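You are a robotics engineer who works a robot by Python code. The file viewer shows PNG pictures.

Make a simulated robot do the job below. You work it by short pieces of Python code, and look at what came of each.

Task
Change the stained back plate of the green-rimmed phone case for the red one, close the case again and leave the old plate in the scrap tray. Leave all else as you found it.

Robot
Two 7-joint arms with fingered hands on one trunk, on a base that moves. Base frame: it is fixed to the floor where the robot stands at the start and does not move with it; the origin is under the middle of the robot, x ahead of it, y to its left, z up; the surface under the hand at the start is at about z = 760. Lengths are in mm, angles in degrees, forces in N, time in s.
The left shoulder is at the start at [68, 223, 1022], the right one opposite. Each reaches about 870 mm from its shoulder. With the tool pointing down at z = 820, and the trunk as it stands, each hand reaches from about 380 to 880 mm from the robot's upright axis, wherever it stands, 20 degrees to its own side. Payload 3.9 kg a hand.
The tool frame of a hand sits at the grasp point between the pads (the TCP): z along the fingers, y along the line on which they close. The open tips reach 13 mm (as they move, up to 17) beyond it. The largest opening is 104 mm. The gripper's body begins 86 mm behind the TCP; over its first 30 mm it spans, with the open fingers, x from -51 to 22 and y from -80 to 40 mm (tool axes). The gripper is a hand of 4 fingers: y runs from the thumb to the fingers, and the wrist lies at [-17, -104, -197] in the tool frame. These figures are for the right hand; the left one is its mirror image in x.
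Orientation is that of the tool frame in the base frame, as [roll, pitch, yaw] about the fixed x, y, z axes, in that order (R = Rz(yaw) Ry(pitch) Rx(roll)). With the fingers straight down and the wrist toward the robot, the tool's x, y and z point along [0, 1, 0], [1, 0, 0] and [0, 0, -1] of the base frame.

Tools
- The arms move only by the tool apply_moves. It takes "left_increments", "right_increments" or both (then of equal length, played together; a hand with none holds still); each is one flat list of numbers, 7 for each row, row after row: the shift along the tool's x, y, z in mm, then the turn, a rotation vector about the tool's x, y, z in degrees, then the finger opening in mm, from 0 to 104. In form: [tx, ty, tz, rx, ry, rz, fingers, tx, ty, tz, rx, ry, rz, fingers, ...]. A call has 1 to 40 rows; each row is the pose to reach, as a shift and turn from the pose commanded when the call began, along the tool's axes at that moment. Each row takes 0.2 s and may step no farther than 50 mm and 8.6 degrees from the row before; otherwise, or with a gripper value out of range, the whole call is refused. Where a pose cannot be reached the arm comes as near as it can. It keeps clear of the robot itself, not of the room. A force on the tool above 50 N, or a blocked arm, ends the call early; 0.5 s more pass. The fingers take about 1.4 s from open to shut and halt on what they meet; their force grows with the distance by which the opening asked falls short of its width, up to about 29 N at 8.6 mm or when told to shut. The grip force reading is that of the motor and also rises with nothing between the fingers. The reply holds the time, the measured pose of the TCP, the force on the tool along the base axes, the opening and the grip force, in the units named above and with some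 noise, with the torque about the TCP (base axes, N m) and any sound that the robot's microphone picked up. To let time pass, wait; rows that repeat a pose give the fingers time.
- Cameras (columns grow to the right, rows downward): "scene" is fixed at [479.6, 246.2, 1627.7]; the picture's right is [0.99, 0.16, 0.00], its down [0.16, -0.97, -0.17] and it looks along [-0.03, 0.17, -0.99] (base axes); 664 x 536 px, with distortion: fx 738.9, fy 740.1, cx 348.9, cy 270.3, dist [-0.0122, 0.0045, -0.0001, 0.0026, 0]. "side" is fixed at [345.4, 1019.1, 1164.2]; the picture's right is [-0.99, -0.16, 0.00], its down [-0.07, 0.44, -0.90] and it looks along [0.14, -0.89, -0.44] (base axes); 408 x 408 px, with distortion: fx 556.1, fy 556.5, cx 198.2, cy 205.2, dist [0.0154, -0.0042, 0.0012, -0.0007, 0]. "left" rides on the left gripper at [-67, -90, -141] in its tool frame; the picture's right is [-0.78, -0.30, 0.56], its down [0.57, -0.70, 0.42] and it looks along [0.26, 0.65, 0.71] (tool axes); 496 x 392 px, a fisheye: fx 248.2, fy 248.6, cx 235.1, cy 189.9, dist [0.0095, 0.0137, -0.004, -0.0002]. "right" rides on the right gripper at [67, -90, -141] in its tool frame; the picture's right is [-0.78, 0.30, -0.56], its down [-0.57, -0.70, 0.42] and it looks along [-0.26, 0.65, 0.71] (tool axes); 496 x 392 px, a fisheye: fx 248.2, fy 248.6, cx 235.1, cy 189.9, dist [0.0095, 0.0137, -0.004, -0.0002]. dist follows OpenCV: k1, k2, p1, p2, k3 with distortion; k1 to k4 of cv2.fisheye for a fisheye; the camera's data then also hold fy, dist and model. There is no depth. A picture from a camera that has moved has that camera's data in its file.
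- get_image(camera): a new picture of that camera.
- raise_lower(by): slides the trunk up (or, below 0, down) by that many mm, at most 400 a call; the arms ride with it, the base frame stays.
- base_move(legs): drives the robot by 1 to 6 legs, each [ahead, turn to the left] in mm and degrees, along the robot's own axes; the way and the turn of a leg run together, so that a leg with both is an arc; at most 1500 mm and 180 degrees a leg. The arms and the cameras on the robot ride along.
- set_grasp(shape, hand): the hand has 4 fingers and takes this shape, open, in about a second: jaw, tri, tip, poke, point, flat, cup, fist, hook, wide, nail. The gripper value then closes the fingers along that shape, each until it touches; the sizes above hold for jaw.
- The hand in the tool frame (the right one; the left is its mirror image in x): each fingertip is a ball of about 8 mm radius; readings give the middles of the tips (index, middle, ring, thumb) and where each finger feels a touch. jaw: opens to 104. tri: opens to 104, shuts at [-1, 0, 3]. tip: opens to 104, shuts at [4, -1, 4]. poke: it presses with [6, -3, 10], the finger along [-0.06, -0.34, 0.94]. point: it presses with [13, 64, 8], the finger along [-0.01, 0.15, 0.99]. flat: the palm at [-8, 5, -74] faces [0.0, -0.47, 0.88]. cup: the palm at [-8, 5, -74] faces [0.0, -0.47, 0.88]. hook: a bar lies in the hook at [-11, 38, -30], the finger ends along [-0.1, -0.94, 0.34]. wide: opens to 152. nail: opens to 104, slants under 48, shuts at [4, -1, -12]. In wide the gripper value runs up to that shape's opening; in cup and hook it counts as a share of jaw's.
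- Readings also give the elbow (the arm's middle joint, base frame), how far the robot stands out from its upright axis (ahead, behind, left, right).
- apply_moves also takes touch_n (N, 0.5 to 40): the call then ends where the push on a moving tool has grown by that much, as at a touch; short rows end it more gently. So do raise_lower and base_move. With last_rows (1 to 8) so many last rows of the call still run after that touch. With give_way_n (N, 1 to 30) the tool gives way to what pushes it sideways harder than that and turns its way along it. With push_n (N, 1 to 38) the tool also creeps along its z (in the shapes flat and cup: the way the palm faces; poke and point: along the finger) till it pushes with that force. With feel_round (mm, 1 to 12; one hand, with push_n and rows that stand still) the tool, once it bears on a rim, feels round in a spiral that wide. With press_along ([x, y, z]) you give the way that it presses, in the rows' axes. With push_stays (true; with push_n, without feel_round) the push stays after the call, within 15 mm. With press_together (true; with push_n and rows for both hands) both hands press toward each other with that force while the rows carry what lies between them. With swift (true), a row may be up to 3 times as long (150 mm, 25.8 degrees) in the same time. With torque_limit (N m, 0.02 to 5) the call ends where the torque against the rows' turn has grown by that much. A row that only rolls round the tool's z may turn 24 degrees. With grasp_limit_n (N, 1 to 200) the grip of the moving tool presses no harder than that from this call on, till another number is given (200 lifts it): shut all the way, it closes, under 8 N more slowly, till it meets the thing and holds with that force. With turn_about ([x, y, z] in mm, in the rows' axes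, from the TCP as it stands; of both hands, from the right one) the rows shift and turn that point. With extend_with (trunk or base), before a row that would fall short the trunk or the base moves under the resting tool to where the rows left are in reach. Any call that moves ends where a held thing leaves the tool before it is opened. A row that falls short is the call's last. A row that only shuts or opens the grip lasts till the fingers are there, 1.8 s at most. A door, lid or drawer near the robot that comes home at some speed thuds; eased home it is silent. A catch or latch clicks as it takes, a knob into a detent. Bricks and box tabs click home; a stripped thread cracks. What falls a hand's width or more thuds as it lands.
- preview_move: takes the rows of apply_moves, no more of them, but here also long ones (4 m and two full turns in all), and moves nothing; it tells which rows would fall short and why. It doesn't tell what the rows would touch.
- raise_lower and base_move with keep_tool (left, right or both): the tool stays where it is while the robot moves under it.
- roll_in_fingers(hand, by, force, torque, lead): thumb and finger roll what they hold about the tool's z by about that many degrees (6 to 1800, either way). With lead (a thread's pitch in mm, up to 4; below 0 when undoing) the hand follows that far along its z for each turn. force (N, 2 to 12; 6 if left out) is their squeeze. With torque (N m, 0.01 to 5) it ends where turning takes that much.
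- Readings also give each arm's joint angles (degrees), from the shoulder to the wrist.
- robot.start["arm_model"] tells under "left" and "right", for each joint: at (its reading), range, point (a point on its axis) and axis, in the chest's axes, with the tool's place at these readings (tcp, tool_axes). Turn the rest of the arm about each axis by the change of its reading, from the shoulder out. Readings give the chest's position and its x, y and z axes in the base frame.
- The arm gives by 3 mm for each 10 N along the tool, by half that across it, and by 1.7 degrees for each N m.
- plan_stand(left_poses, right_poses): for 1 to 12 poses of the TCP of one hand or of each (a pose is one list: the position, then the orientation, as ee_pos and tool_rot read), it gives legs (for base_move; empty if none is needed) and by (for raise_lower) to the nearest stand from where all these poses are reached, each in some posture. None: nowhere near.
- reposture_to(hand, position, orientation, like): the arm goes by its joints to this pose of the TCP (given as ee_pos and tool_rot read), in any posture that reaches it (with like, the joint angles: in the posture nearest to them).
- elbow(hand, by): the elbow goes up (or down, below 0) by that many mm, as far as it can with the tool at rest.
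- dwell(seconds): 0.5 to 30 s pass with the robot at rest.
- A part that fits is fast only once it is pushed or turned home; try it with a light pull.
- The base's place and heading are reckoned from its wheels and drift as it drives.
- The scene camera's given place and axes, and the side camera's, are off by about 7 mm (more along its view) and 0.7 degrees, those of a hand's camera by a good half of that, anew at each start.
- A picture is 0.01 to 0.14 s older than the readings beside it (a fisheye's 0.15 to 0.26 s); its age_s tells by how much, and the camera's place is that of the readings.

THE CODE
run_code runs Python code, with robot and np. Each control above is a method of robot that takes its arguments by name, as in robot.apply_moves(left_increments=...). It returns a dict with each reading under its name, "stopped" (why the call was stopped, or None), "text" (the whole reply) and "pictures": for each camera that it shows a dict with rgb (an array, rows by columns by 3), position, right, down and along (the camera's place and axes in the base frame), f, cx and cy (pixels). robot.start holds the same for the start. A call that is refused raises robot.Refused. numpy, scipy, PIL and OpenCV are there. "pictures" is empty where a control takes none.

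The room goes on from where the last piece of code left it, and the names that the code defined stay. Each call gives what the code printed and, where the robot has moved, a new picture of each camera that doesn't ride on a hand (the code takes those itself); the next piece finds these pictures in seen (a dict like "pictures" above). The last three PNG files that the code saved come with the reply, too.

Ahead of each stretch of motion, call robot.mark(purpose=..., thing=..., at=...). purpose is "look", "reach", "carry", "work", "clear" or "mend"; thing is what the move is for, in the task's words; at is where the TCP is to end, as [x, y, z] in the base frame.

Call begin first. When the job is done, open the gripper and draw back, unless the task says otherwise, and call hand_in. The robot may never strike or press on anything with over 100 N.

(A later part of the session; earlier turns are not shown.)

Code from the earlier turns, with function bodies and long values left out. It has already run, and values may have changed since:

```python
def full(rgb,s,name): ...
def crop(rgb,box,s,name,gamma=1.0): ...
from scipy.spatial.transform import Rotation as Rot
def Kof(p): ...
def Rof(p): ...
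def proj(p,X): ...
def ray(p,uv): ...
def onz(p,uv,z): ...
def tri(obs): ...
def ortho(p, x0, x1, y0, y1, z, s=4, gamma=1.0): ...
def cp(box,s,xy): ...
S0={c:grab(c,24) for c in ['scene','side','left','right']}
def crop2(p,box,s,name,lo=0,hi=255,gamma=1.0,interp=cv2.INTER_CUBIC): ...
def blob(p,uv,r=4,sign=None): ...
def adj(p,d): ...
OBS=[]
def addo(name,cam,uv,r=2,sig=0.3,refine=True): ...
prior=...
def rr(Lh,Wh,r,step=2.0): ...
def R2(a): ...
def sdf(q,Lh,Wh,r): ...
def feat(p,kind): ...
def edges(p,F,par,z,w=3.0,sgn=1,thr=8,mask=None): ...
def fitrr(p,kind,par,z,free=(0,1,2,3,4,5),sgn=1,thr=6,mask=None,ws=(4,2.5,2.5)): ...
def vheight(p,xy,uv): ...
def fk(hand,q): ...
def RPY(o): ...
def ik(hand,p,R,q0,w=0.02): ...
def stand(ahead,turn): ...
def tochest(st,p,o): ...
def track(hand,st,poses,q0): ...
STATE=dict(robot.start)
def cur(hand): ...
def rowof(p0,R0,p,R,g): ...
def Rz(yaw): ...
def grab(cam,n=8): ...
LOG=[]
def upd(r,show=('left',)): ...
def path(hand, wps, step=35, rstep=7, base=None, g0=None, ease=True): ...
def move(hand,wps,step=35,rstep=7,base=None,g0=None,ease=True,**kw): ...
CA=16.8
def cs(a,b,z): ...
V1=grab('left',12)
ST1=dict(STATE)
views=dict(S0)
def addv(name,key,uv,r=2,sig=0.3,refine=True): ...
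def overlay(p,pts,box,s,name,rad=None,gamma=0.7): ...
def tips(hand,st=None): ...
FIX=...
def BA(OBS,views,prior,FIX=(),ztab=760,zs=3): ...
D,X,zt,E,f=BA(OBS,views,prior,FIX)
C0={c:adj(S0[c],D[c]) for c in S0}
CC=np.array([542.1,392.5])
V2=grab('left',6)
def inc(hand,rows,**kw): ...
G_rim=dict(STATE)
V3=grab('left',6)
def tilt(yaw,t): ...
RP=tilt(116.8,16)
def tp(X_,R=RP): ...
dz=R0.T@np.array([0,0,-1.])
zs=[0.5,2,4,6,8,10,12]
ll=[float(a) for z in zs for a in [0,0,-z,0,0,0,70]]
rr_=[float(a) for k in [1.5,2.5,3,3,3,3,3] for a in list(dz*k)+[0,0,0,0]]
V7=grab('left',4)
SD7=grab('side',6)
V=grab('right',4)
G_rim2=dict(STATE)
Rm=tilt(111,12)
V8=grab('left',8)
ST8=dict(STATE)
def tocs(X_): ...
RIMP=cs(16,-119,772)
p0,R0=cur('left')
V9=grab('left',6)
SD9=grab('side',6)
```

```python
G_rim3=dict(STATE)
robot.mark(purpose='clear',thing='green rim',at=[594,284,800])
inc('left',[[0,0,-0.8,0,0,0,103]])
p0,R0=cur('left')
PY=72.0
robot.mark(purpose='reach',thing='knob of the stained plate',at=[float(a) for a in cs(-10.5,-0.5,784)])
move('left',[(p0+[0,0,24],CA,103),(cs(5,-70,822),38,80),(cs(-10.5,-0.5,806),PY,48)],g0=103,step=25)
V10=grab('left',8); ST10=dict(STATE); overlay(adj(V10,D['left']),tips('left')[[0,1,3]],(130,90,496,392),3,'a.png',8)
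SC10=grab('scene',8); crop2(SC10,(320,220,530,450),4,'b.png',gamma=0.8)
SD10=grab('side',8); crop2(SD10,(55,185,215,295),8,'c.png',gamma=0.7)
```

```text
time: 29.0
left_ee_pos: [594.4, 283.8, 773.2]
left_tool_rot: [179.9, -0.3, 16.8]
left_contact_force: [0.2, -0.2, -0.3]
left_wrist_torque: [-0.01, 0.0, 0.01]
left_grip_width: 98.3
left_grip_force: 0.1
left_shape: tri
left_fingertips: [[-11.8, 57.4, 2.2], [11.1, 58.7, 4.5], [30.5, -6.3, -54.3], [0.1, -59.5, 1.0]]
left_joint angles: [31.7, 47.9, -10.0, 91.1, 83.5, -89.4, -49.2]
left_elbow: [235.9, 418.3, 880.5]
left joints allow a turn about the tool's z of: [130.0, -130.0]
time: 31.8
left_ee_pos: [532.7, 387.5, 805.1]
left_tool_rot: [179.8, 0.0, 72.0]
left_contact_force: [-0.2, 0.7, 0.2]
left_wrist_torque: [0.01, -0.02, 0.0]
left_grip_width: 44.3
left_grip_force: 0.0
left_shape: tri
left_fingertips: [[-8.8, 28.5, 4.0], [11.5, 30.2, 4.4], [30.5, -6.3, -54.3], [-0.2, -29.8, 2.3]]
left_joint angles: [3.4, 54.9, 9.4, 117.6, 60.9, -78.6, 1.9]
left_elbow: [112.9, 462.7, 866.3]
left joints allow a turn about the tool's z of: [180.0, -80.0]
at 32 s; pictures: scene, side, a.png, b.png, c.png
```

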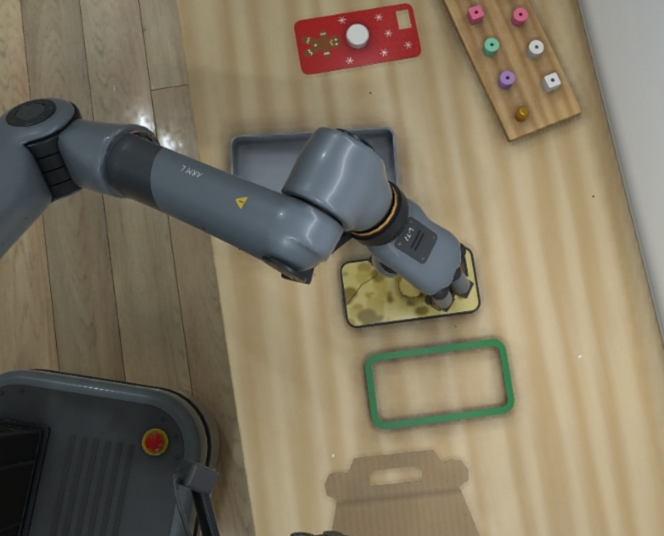

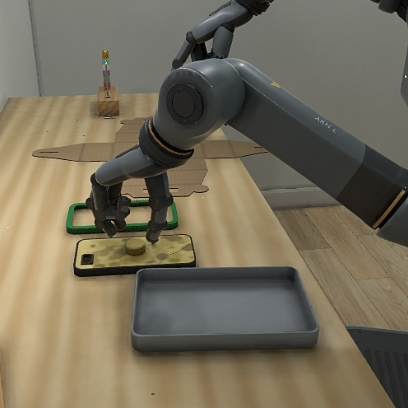

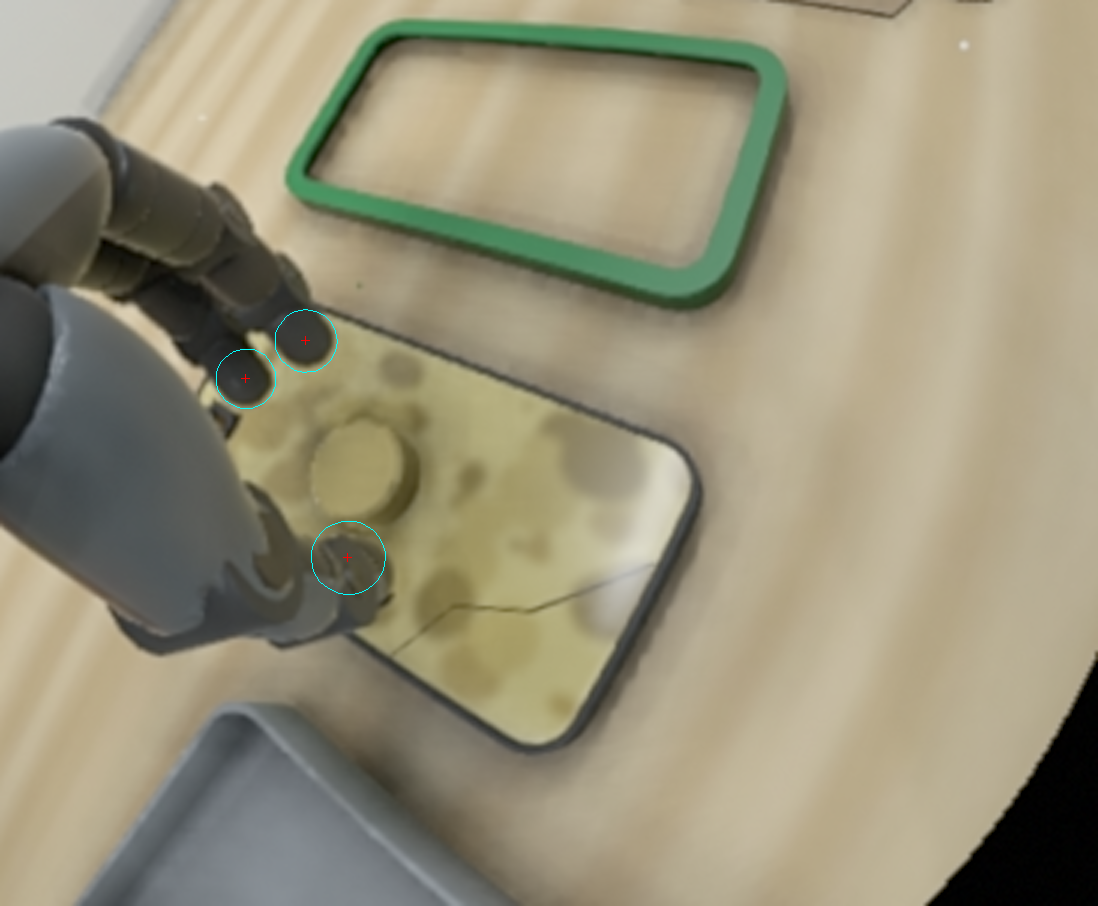

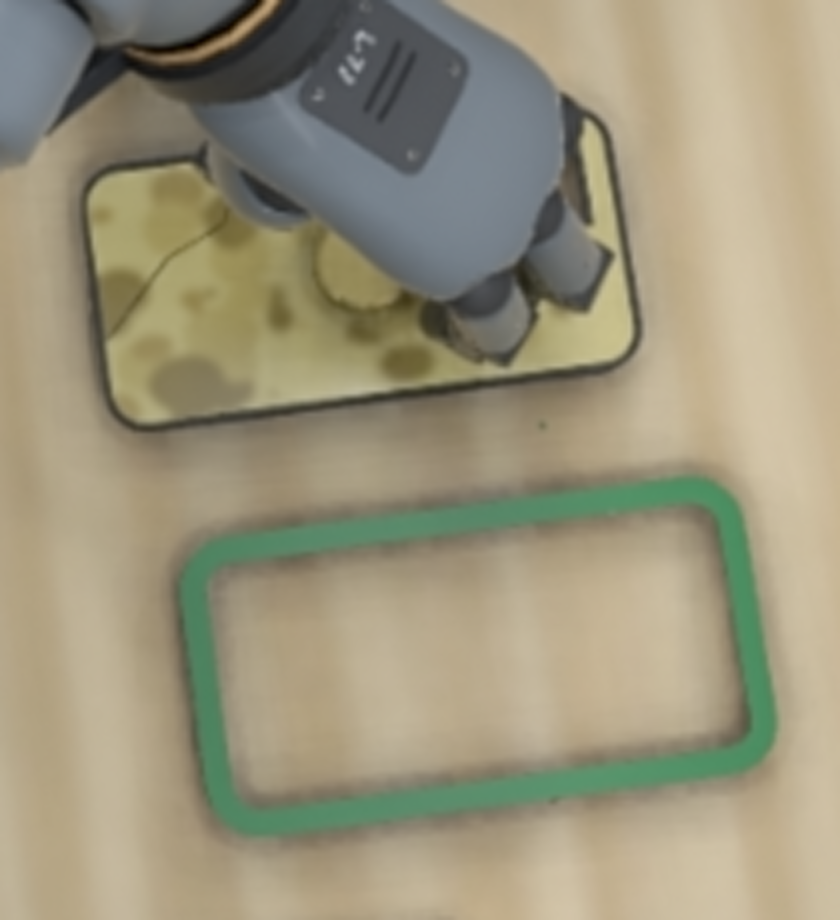

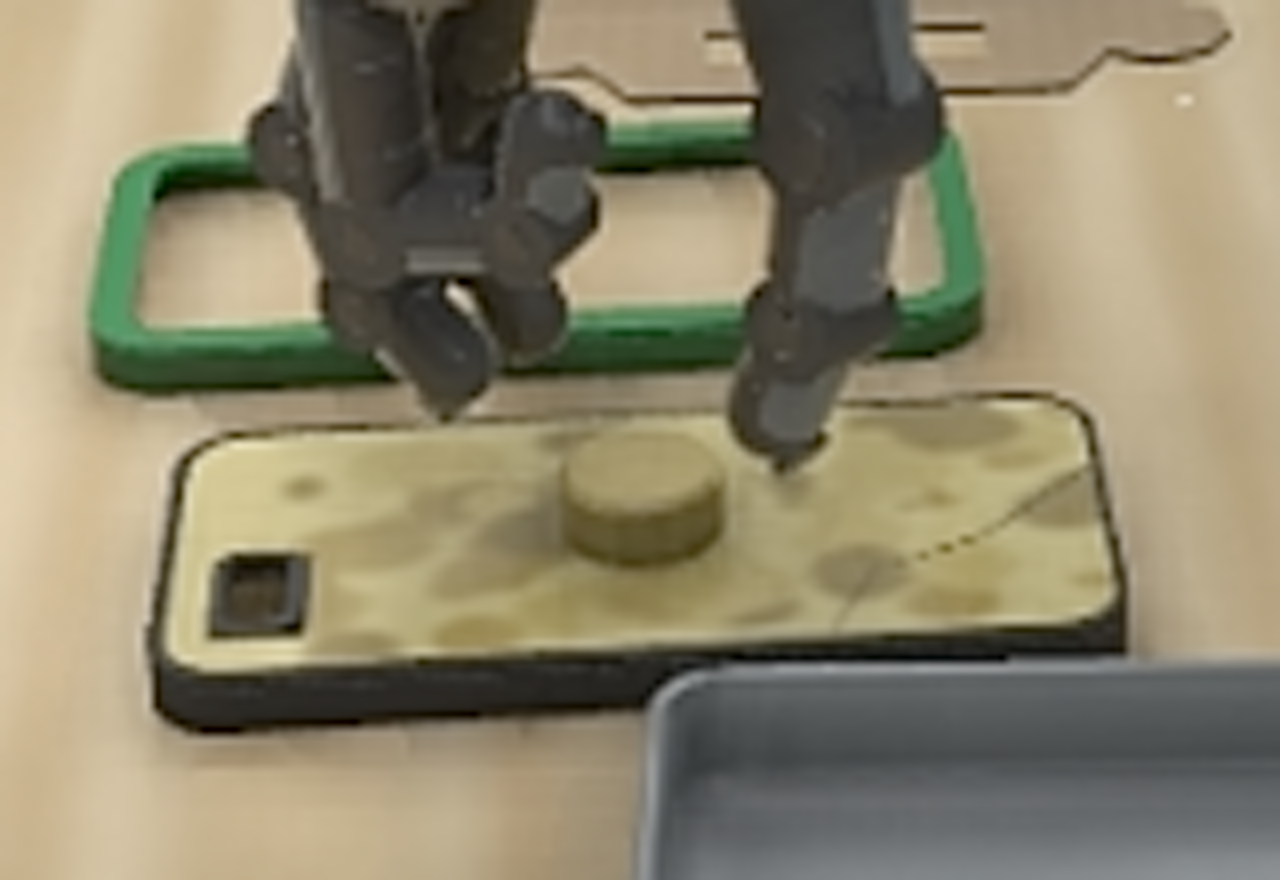

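```python
views.update({'left#2':V2,'left#9':V9,'left#10':V10})
for key,names in {'left#2':['Tred','Tw1'],'left#9':['Tred','Tg2','Tw1'],'left#10':['Tw1','Tw2','Tg2']}.items():
    c=adj(views[key],D['left'])
    for n in names:
        q=proj(c,X[n])[0]; b,m=blob(views[key],q,3)
        if b is None: continue
        print(key,n,q,b-q,round(m))
        if m>25 and np.linalg.norm(b-q)<3: OBS.append((n,key,b,0.3))
T10=tips('left',ST10)
FIX+=[(T10[0],'left#10',cp((130,90),3,(304,338)),0.6),(T10[1],'left#10',cp((130,90),3,(242,376)),0.6)]
for nm,a,b,c in [('q1',(529,610),(171,257),None),('q2',(456,605),(226,222),None)]:
    addv(nm,'left#10',cp((130,90),3,a),sig=0.4,refine=False); addv(nm,'scene',cp((320,220),4,b),sig=0.5,refine=False)
addv('q1','left#9',cp((150,110),3,(906,738)),sig=0.5,refine=False)
addv('q1','side',cp((55,185),8,(985,537)),sig=0.7,refine=False)
addv('kn2','left#10',cp((130,90),3,(357,470)),sig=0.5,refine=False); addv('kn2','side',cp((55,185),8,(642,472)),sig=0.4,refine=False); addv('kn2','left#8',cp((150,110),4,(428,440)),sig=0.6,refine=False) if views.update({'left#8':V8}) is None else 0
D,X,zt,E,f=BA(OBS,views,prior,FIX,ztab=760.3,zs=0.4)
print(D,X,zt,E,sep='\n'); print(np.abs(f).max())
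c10=adj(V10,D['left']); sc10=adj(SC10,D['scene']); sd10=adj(SD10,D['side'])
zp=(X['q1'][2]+X['q2'][2])/2; print(zp)
a=fitrr(sc10,'lum',[531.5,388.5,16,77,37.5,10],zp,ws=(3,1.5,1.5),mask=lambda q,n:q[1]<0 or abs(q[0])>62); print('plate scene',a)
print('plate left',fitrr(c10,'lum',a[0],zp,free=(0,1,2,4),ws=(3,1.5,1.5),mask=lambda q,n:q[0]<-15 or (q[1]<0 and q[0]<50)))
print('plate side',fitrr(sd10,'lum',a[0],zp,free=(0,1,2,3,4),ws=(3,2,2),thr=3))
```

```text
left#2 Tred [191.73 132.68] [0.52 1.77] 97
left#2 Tw1 [284.61  49.53] [0.2 1.9] 48
left#9 Tred [220.95 206.11] [-0.18 -0.55] 30
left#9 Tg2 [246.2  336.47] [ 0.17 -0.82] 49
left#9 Tw1 [350.83  88.26] [-0.55 -0.52] 85
left#10 Tw1 [450.42 103.78] [0.42 0.82] 96
left#10 Tw2 [196.39 128.54] [0.49 0.22] 40
left#10 Tg2 [248.45 184.4 ] [0.85 0.31] 43
{'scene': array([-0.2 ,  0.49, -6.22, -0.08, -0.24, -0.41]), 'side': array([-0.82,  3.76, 10.21, -0.09,  0.04,  0.6 ]), 'left': array([ 1.1 ,  1.22,  4.54, -0.27, -0.36,  0.49]), 'right': array([ 0.65, -1.99, -0.08,  0.07, -0.01, -0.08])}
{'Tbrown': array([324.53, 403.69, 760.28]), 'Td1': array([739.76, 533.06, 760.3 ]), 'Tg1': array([451.87, 624.57, 760.36]), 'Tg2': array([593.36, 349.98, 760.22]), 'Tred': array([609.9 , 244.27, 760.27]), 'Tw1': array([472.91, 180.89, 760.3 ]), 'Tw2': array([742.38, 336.75, 760.17]), 'k1': array([485.71, 385.12, 770.01]), 'k2': array([500.91, 398.55, 770.25]), 'kn2': array([532.71, 387.11, 780.48]), 'knob': array([542.32, 392.36, 781.41]), 'q1': array([476.24, 380.93, 771.89]), 'q2': array([492.23, 394.12, 766.81]), 'spot': array([602.46, 391.43, 771.51])}
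760.2738287636744
{'left': array([-0.16,  0.13, -0.06,  0.  ,  0.04,  0.08]), 'right': array([ 0.02, -0.05, -0.  ,  0.01, -0.  , -0.01]), 'left#1': array([ 0.27,  0.11,  0.07,  0.07, -0.1 , -0.04]), 'left#2': array([-0.1 , -0.44, -0.2 , -0.18,  0.02,  0.  ]), 'left#9': array([ 0.25,  0.48,  0.3 ,  0.03, -0.03, -0.04]), 'left#10': array([-0.2 ,  0.11, -0.08,  0.01,  0.02,  0.04]), 'left#8': array([ 0.02, -0.5 ,  0.03, -0.04, -0.  ,  0.  ])}
4.694383835663416
769.3506197506276
plate scene (array([532.87, 387.16,  16.32,  77.44,  37.61,  10.47]), 133, 0.06)
plate left (array([532.91, 386.87,  16.24,  77.44,  37.73,  10.47]), 110, 0.06)
plate side (array([533.94, 384.25,  16.01,  77.38,  37.66,  10.47]), 185, 0.23)
at 32 s; pictures: none, as the robot has not moved
```

```python
SH=np.array([532.8,387.0]); SHA=16.3
R=Rz(PY); tgt=np.r_[SH,0]-R@np.array([0.6,0.3,0])
move('left',[(tgt+[0,0,790],PY,44),(tgt+[0,0,781],PY,44)],g0=48,step=3,ease=False,touch_n=2)
print(tips('left'))
V11=grab('left',4); overlay(adj(V11,D['left']),tips('left')[[0,1,3]],(160,130,400,370),4,'a.png',8)
SD11=grab('side',6); crop2(SD11,(85,215,185,285),12,'b.png',gamma=0.7)
```

```text
time: 34.2
left_ee_pos: [530.3, 387.5, 784.0]
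left_tool_rot: [-179.7, 0.1, 72.3]
left_contact_force: [-0.2, -0.5, 0.7]
left_wrist_torque: [-0.06, -0.04, 0.03]
left_grip_width: 45.5
left_grip_force: 0.1
left_shape: tri
left_fingertips: [[-9.9, 30.1, 3.7], [10.7, 30.5, 2.8], [30.5, -6.3, -54.3], [0.4, -31.4, 3.6]]
left_touch: [[-13.4, 32.6, 12.6], -, -, -]
left_joint angles: [2.0, 53.8, 8.0, 117.1, 59.1, -76.8, 1.6]
left_elbow: [109.9, 458.7, 857.0]
left joints allow a turn about the tool's z of: [180.0, -150.0]
stopped in row 9 (left hand): the force on the tool changed by as much as was asked; the commanded pose now lies on the row's line, as far along as the tool got
[[555.94 368.92 780.16]
 [562.59 388.42 781.02]
 [533.87 418.48 838.28]
 [500.49 397.43 780.56]]
at 34 s; pictures: scene, side, a.png, b.png
```

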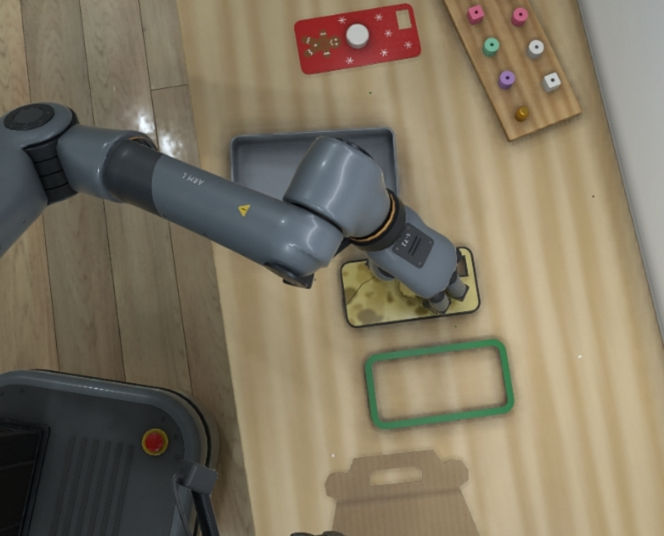

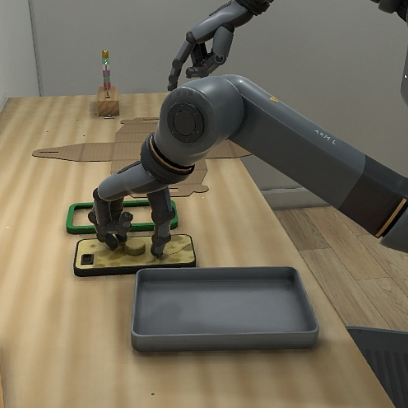

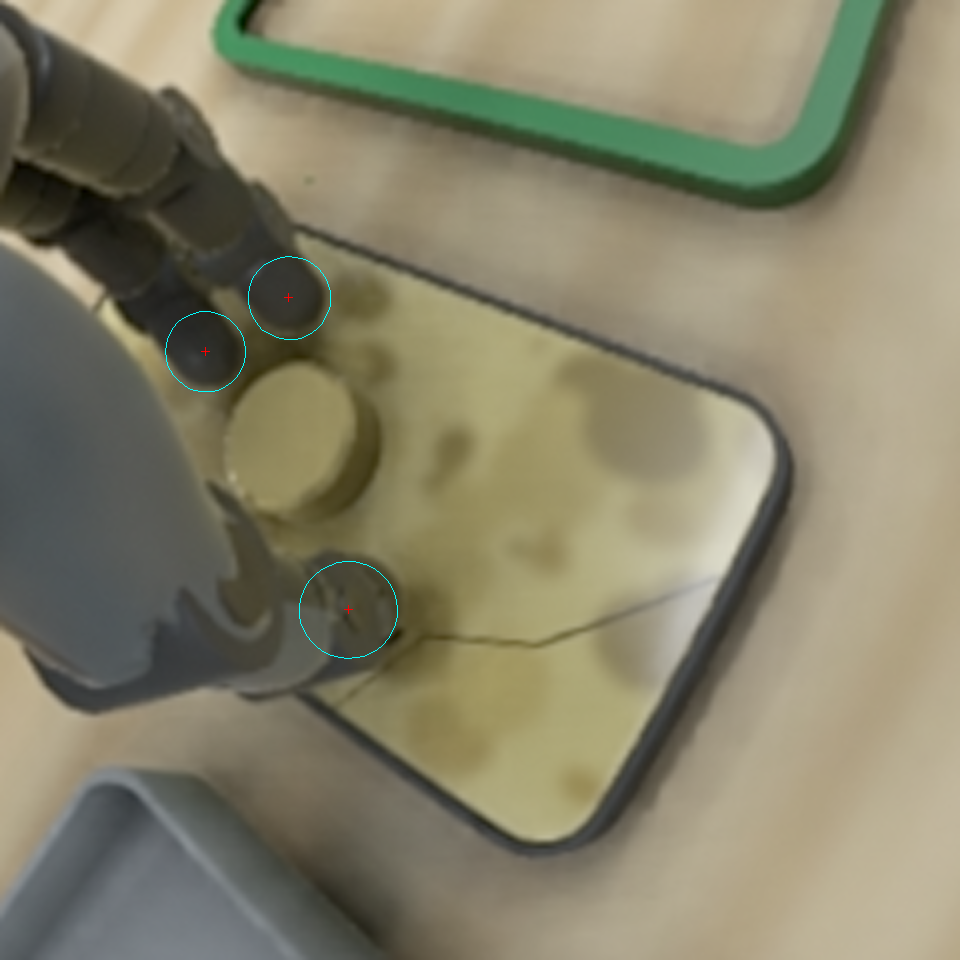

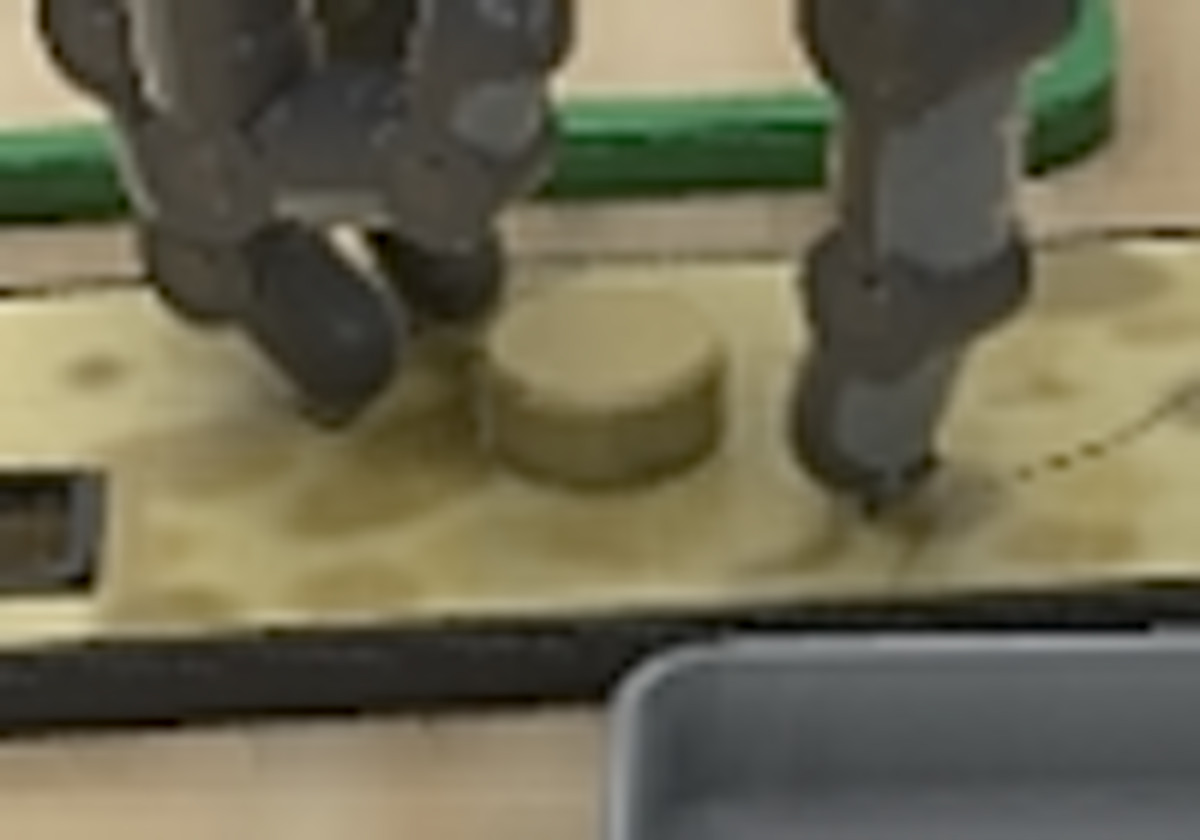

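```python
def toolcam(p,st=None,hand='left'):
    # the hand camera expressed in the tool frame (with x,y,z of the tool)
    st=st or STATE; R=RPY(st[hand+'_tool_rot']); t=np.array(st[hand+'_ee_pos']); q=adj(p,D[hand]); q=dict(q)
    q['position']=R.T@(q['position']-t)
    for k in('right','down','along'): q[k]=R.T@q[k]
    return q
tc=toolcam(V11); print(tc['position'],tc['along'],toolcam(V10,ST10)['position'],toolcam(V10,ST10)['along'])
kt=onz(tc,cp((160,130),4,(290,437)),2.4)[0]; print('knob in tool',kt)
```

```text
[ -66.99  -87.36 -136.74] [0.26 0.65 0.72] [ -65.66  -89.12 -135.24] [0.26 0.65 0.72]
knob in tool [-0.87  2.37  2.4 ]
at 34 s; pictures: none, as the robot has not moved
```

```python
Ls=[r for r in LOG if 'left_ee_pos' in r]
pairs=[(S0['left'],robot.start),(V1,ST1),(V3,G_rim),(V8,ST8),(V9,G_rim3),(V10,ST10),(V11,STATE),(V7,G_rim2)]
A=[];B=[]
for p,st in pairs:
    R=RPY(st['left_tool_rot']); A.append(R.T@(p['position']-st['left_ee_pos'])); B.append(Rot.from_matrix(Rof(p)@R))
A=np.array(A); print(A,A.mean(0)); Bm=Rot.concatenate(B).mean(); print([np.round(np.degrees((b*Bm.inv()).as_rotvec()),2) for b in B]); print(Bm.as_matrix())
print(V7['position'],V8['position'],G_rim2['left_ee_pos'],ST8['left_ee_pos'])
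CT=0.5*A.mean(0)+0.5*np.array([-67,-90,-141.]); CR=Bm.as_matrix()
def toolcam(p):
    q=dict(p); q['position']=CT.copy(); q['right'],q['down'],q['along']=CR; return adj(q,D['left'])
def tcp_of(p):
    R=Rof(p).T@CR; return p['position']-R@CT,R
print(tcp_of(V11)[0],Rot.from_matrix(tcp_of(V11)[1]).as_euler('xyz',degrees=True))
tc=toolcam(V11); kt=onz(tc,cp((160,130),4,(290,437)),2.4)[0]; print('knob in tool',kt)
print(proj(tc,np.array(STATE['left_fingertips'])[[0,1,3]]), cp((160,130),4,(287,293)),cp((160,130),4,(202,348)))
```

```text
[[ -67.9   -90.2  -140.  ]
 [ -67.87  -89.84 -141.81]
 [ -68.09  -89.84 -141.02]
 [ -65.97  -91.12 -140.4 ]
 [ -69.11  -90.02 -141.04]
 [ -66.7   -90.87 -139.62]
 [ -68.03  -89.12 -141.12]
 [ -68.06  -90.67 -141.12]] [ -67.72  -90.21 -140.77]
[array([ 0.  ,  0.07, -0.04]), array([ 0.  , -0.05, -0.07]), array([-0.16,  0.01,  0.04]), array([ 0.06,  0.08, -0.03]), array([ 0.05,  0.07, -0.  ]), array([-0.04, -0.12, -0.03]), array([-0.03, -0.08,  0.08]), array([0.12, 0.02, 0.05])]
[[-0.78 -0.3   0.56]
 [ 0.57 -0.7   0.42]
 [ 0.26  0.65  0.71]]
[461.1 464.3 925.1] [462.8 465.4 923.3] [552.6, 396.7, 784.3] [552.2, 396.7, 783.1]
[530.94 386.29 784.09] [-179.7     0.22   72.3 ]
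knob in tool [0.05 1.33 2.4 ]
[[232.37 202.35]
 [211.48 215.82]
 [247.28 280.03]] [231.38 202.88] [210.12 216.62]
at 34 s; pictures: none, as the robot has not moved
```

```python
inc('left',[[-0.3,0.7,0,0,0,0,36],[-0.3,0.7,0,0,0,0,14],[-0.3,0.7,0,0,0,0,14]],grasp_limit_n=8)
print(tips('left')); G_old=dict(STATE)
V12=grab('left',4); crop2(V12,(160,130,400,370),4,'a.png',gamma=0.7)
SD12=grab('side',6); crop2(SD12,(65,215,205,285),9,'b.png',gamma=0.7)
```

```text
time: 36.3
left_ee_pos: [531.2, 387.4, 785.2]
left_tool_rot: [-179.8, 0.1, 72.4]
left_contact_force: [-1.2, 0.0, 1.5]
left_mean force: [0.17, -0.18, 1.42]
left_wrist_torque: [0.0, -0.04, 0.04]
left_grip_width: 19.3
left_grip_force: 8.2
left_shape: tri
left_fingertips: [[-8.8, 18.5, 5.3], [11.4, 17.6, 3.7], [29.5, -6.3, -61.1], [0.2, -18.5, 2.8]]
left_touch: [[-8.7, 15.5, 8.0], [7.9, 11.7, 4.4], -, [0.1, -12.9, 2.6]]
left_joint angles: [2.2, 53.8, 7.9, 117.0, 59.1, -76.8, 1.7]
left_elbow: [110.9, 459.2, 857.8]
left joints allow a turn about the tool's z of: [180.0, -150.0]
[[546.15 373.41 779.85]
 [551.41 392.94 781.42]
 [534.35 417.46 846.27]
 [513.62 393.18 782.46]]
at 36 s; pictures: scene, side, a.png, b.png
```

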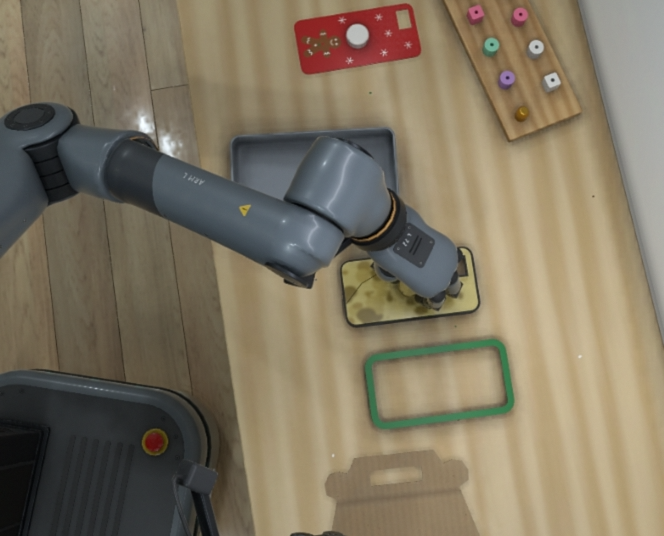

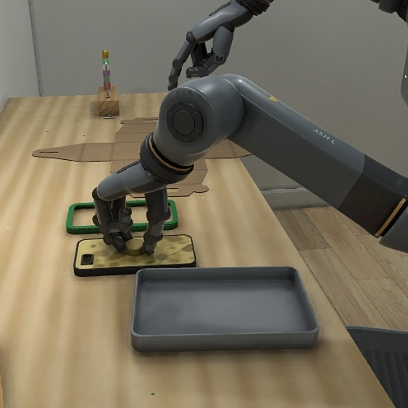

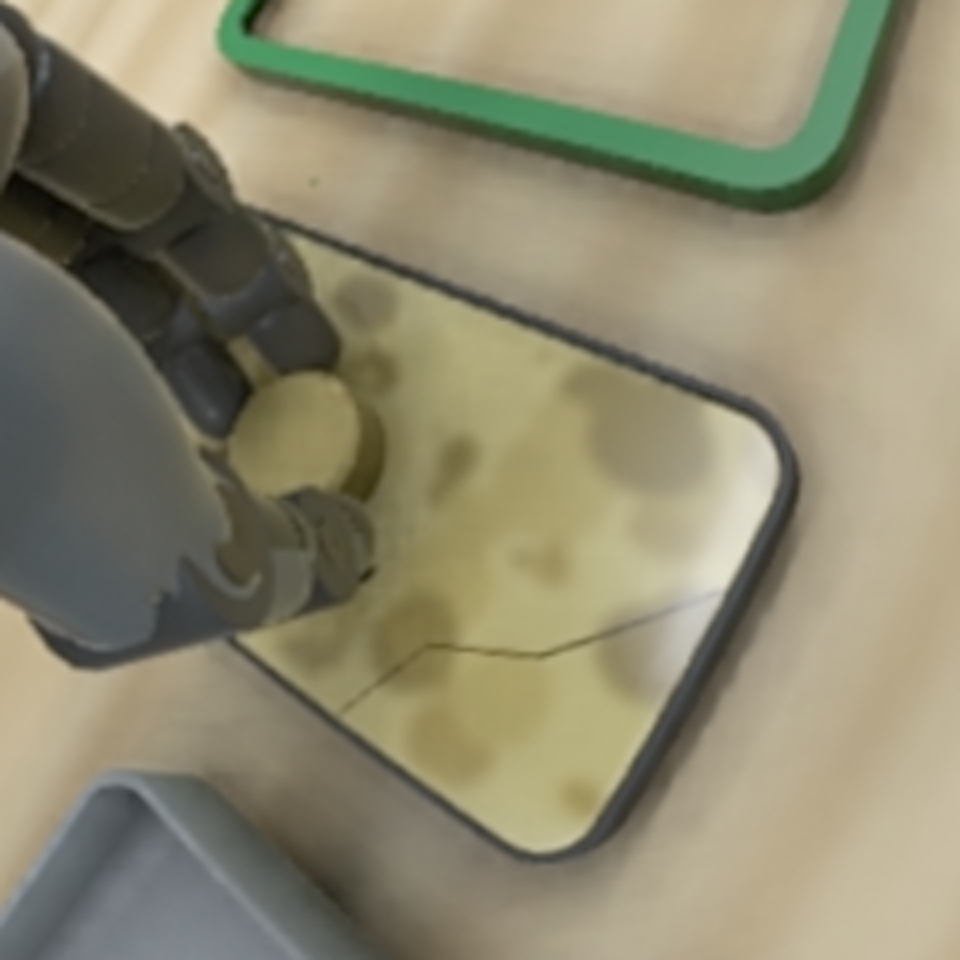

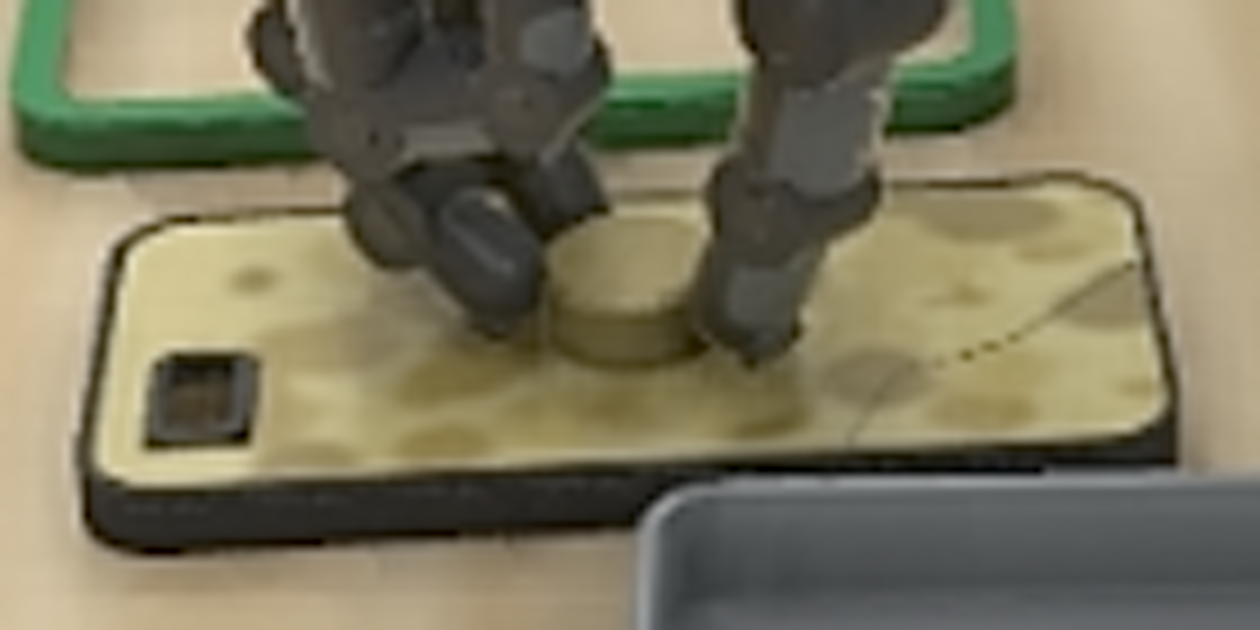

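```python
TR=np.array([403.4,491.0])
robot.mark(purpose='carry',thing='stained back plate to the scrap tray',at=[403.4,491,777])
inc('left',[[0,0,-z,0,0,0,14] for z in (2,5,10,18,28)])
V13=grab('left',4); crop2(V13,(160,130,400,370),4,'a.png',gamma=0.7)
SD13=grab('side',6); crop2(SD13,(65,200,205,285),9,'b.png',gamma=0.7)
```

```text
time: 37.7
left_ee_pos: [532.7, 388.2, 811.6]
left_tool_rot: [-179.7, 0.2, 72.3]
left_contact_force: [0.4, -0.2, -0.3]
left_wrist_torque: [0.01, 0.05, 0.0]
left_grip_width: 18.8
left_grip_force: 7.6
left_shape: tri
left_fingertips: [[-8.8, 18.5, 5.3], [11.4, 17.6, 3.7], [29.8, -5.3, -63.7], [0.7, -18.9, 2.6]]
left_touch: [[-7.5, 13.2, 4.6], [7.8, 12.2, 3.6], -, [0.4, -13.2, 3.6]]
left_joint angles: [4.2, 55.5, 9.6, 117.7, 61.4, -79.8, 2.9]
left_elbow: [117.9, 465.1, 867.1]
left joints allow a turn about the tool's z of: [180.0, -80.0]
at 38 s; pictures: scene, side, a.png, b.png
```

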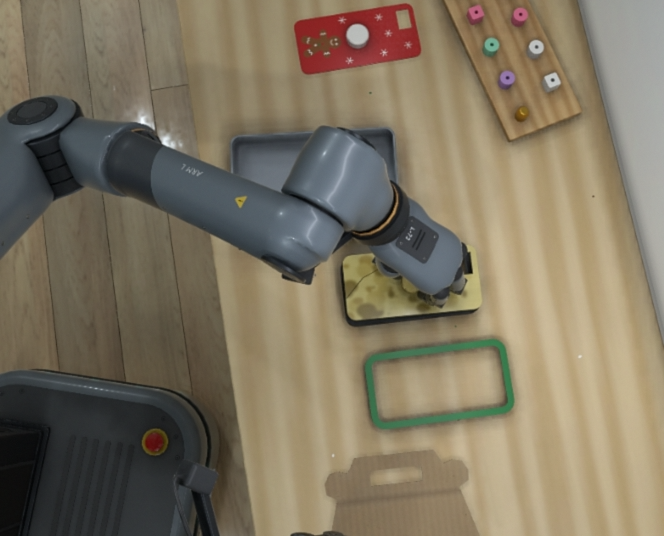

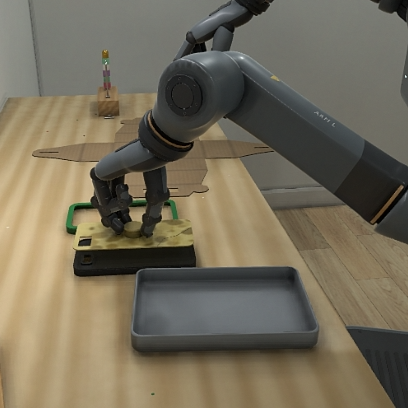

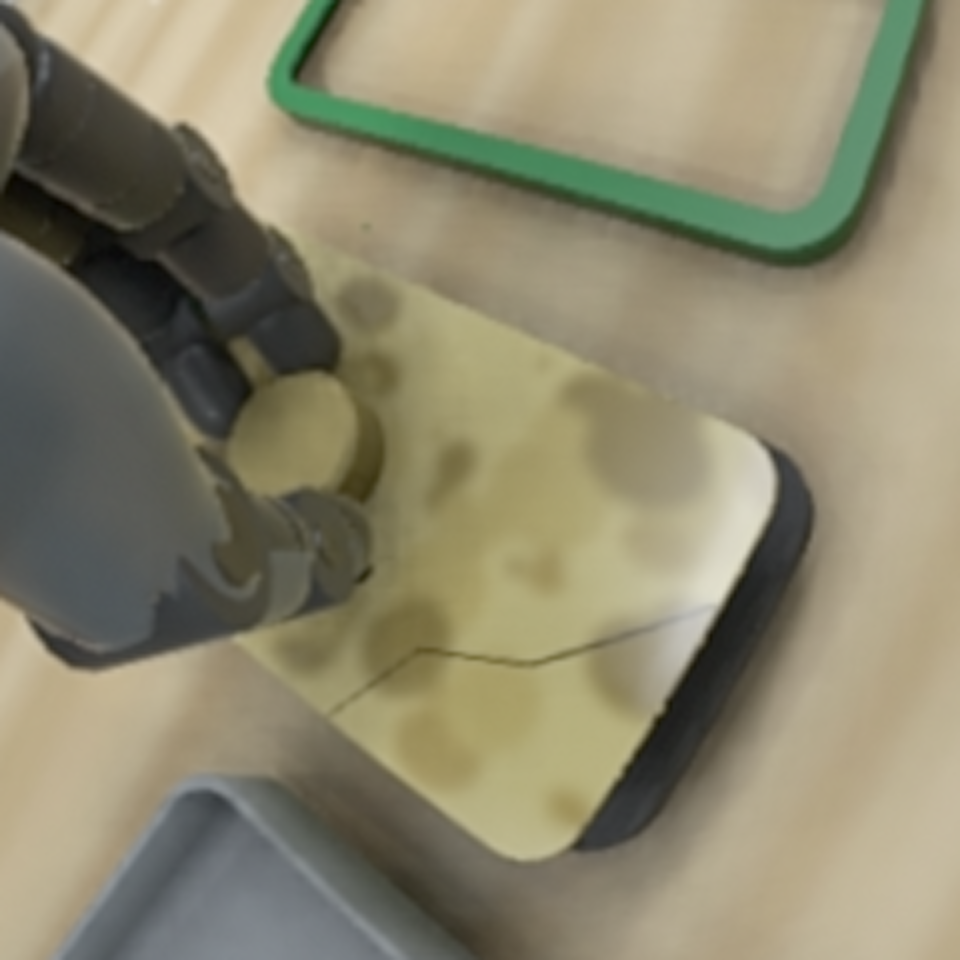

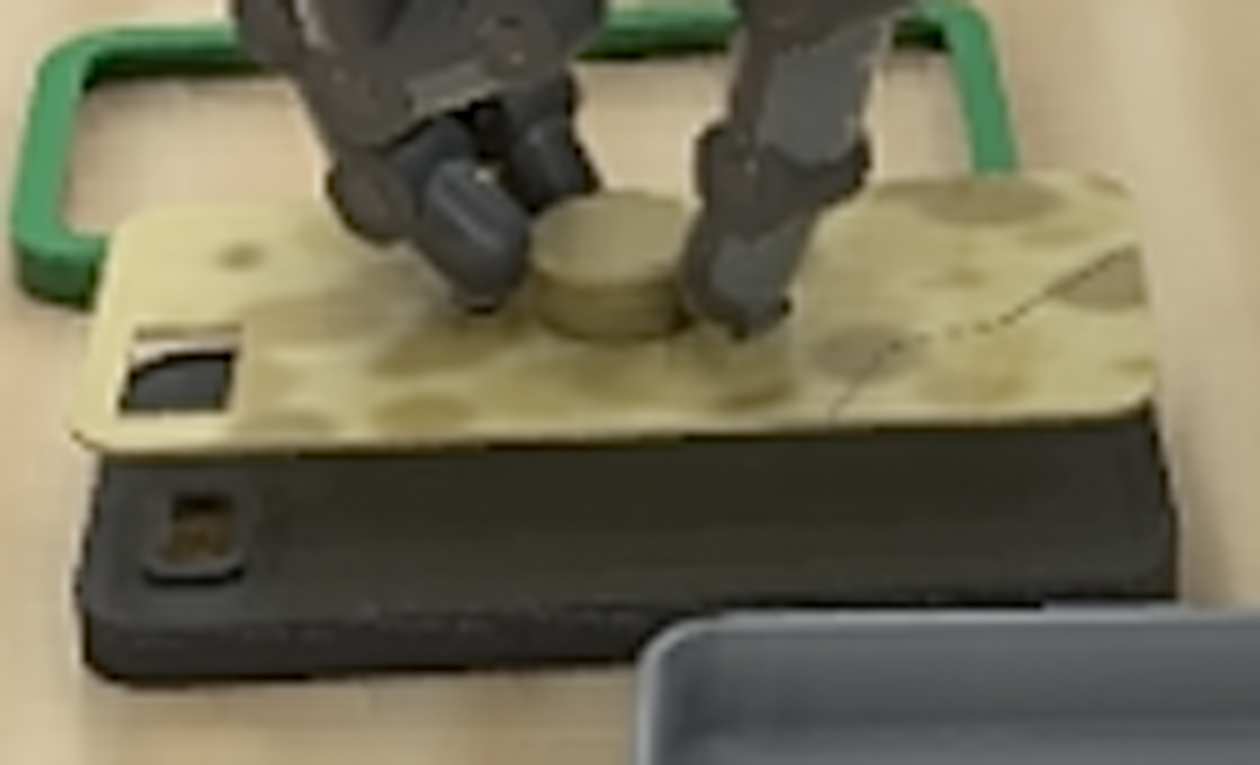

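```python
p0,R0=cur('left')
move('left',[(np.r_[0.5*(p0[:2]+TR),822],71,14),(np.r_[TR+[3,-3],810],70,14),(np.r_[TR,785],70,14)],g0=14,step=25)
p0,R0=cur('left')
move('left',[(np.r_[TR,773],R0,14)],g0=14,step=2,ease=False,touch_n=2)
V14=grab('left',4); full(V14['rgb'],2,'a.png')
SC14=grab('scene',16); SD14=grab('side',16)
crop2(SC14,(325,235,495,335),7,'b.png',0,140,0.7)
crop2(SD14,(65,225,205,285),9,'c.png',0,140,0.7)
```

```text
time: 39.9
left_ee_pos: [401.7, 489.2, 784.6]
left_tool_rot: [-179.8, -0.1, 69.7]
left_contact_force: [-0.9, 0.4, -1.0]
left_wrist_torque: [0.01, 0.04, 0.03]
left_grip_width: 18.8
left_grip_force: 7.9
left_shape: tri
left_fingertips: [[-8.8, 18.5, 5.3], [11.4, 17.6, 3.7], [29.8, -5.3, -63.7], [0.0, -20.0, 3.3]]
left_touch: [[-7.4, 13.3, 5.1], [7.0, 11.8, 3.8], -, [0.7, -13.0, 3.1]]
left_joint angles: [-20.7, 46.8, 36.9, 122.8, 72.7, -83.3, -19.9]
left_elbow: [1.3, 445.1, 846.9]
left joints allow a turn about the tool's z of: [170.0, -100.0]
time: 41.4
left_ee_pos: [404.6, 491.9, 778.3]
left_tool_rot: [-179.8, -0.1, 69.8]
left_contact_force: [0.2, 0.5, 0.2]
left_wrist_torque: [-0.01, -0.02, 0.01]
left_grip_width: 17.2
left_grip_force: 8.1
left_shape: tri
left_fingertips: [[-8.8, 18.5, 5.3], [11.4, 17.6, 3.7], [29.8, -5.3, -63.7], [0.0, -20.0, 3.3]]
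left_touch: [[-7.1, 13.9, 6.0], [8.2, 12.0, 4.2], -, [1.1, -12.9, 2.8]]
left_joint angles: [-20.6, 46.6, 36.3, 122.1, 72.3, -82.6, -20.5]
left_elbow: [0.2, 445.3, 847.0]
left joints allow a turn about the tool's z of: [170.0, -100.0]
stopped in row 5 (left hand): the force on the tool changed by as much as was asked; the commanded pose now lies on the row's line, as far along as the tool got
at 41 s; pictures: scene, side, a.png, b.png, c.png
```

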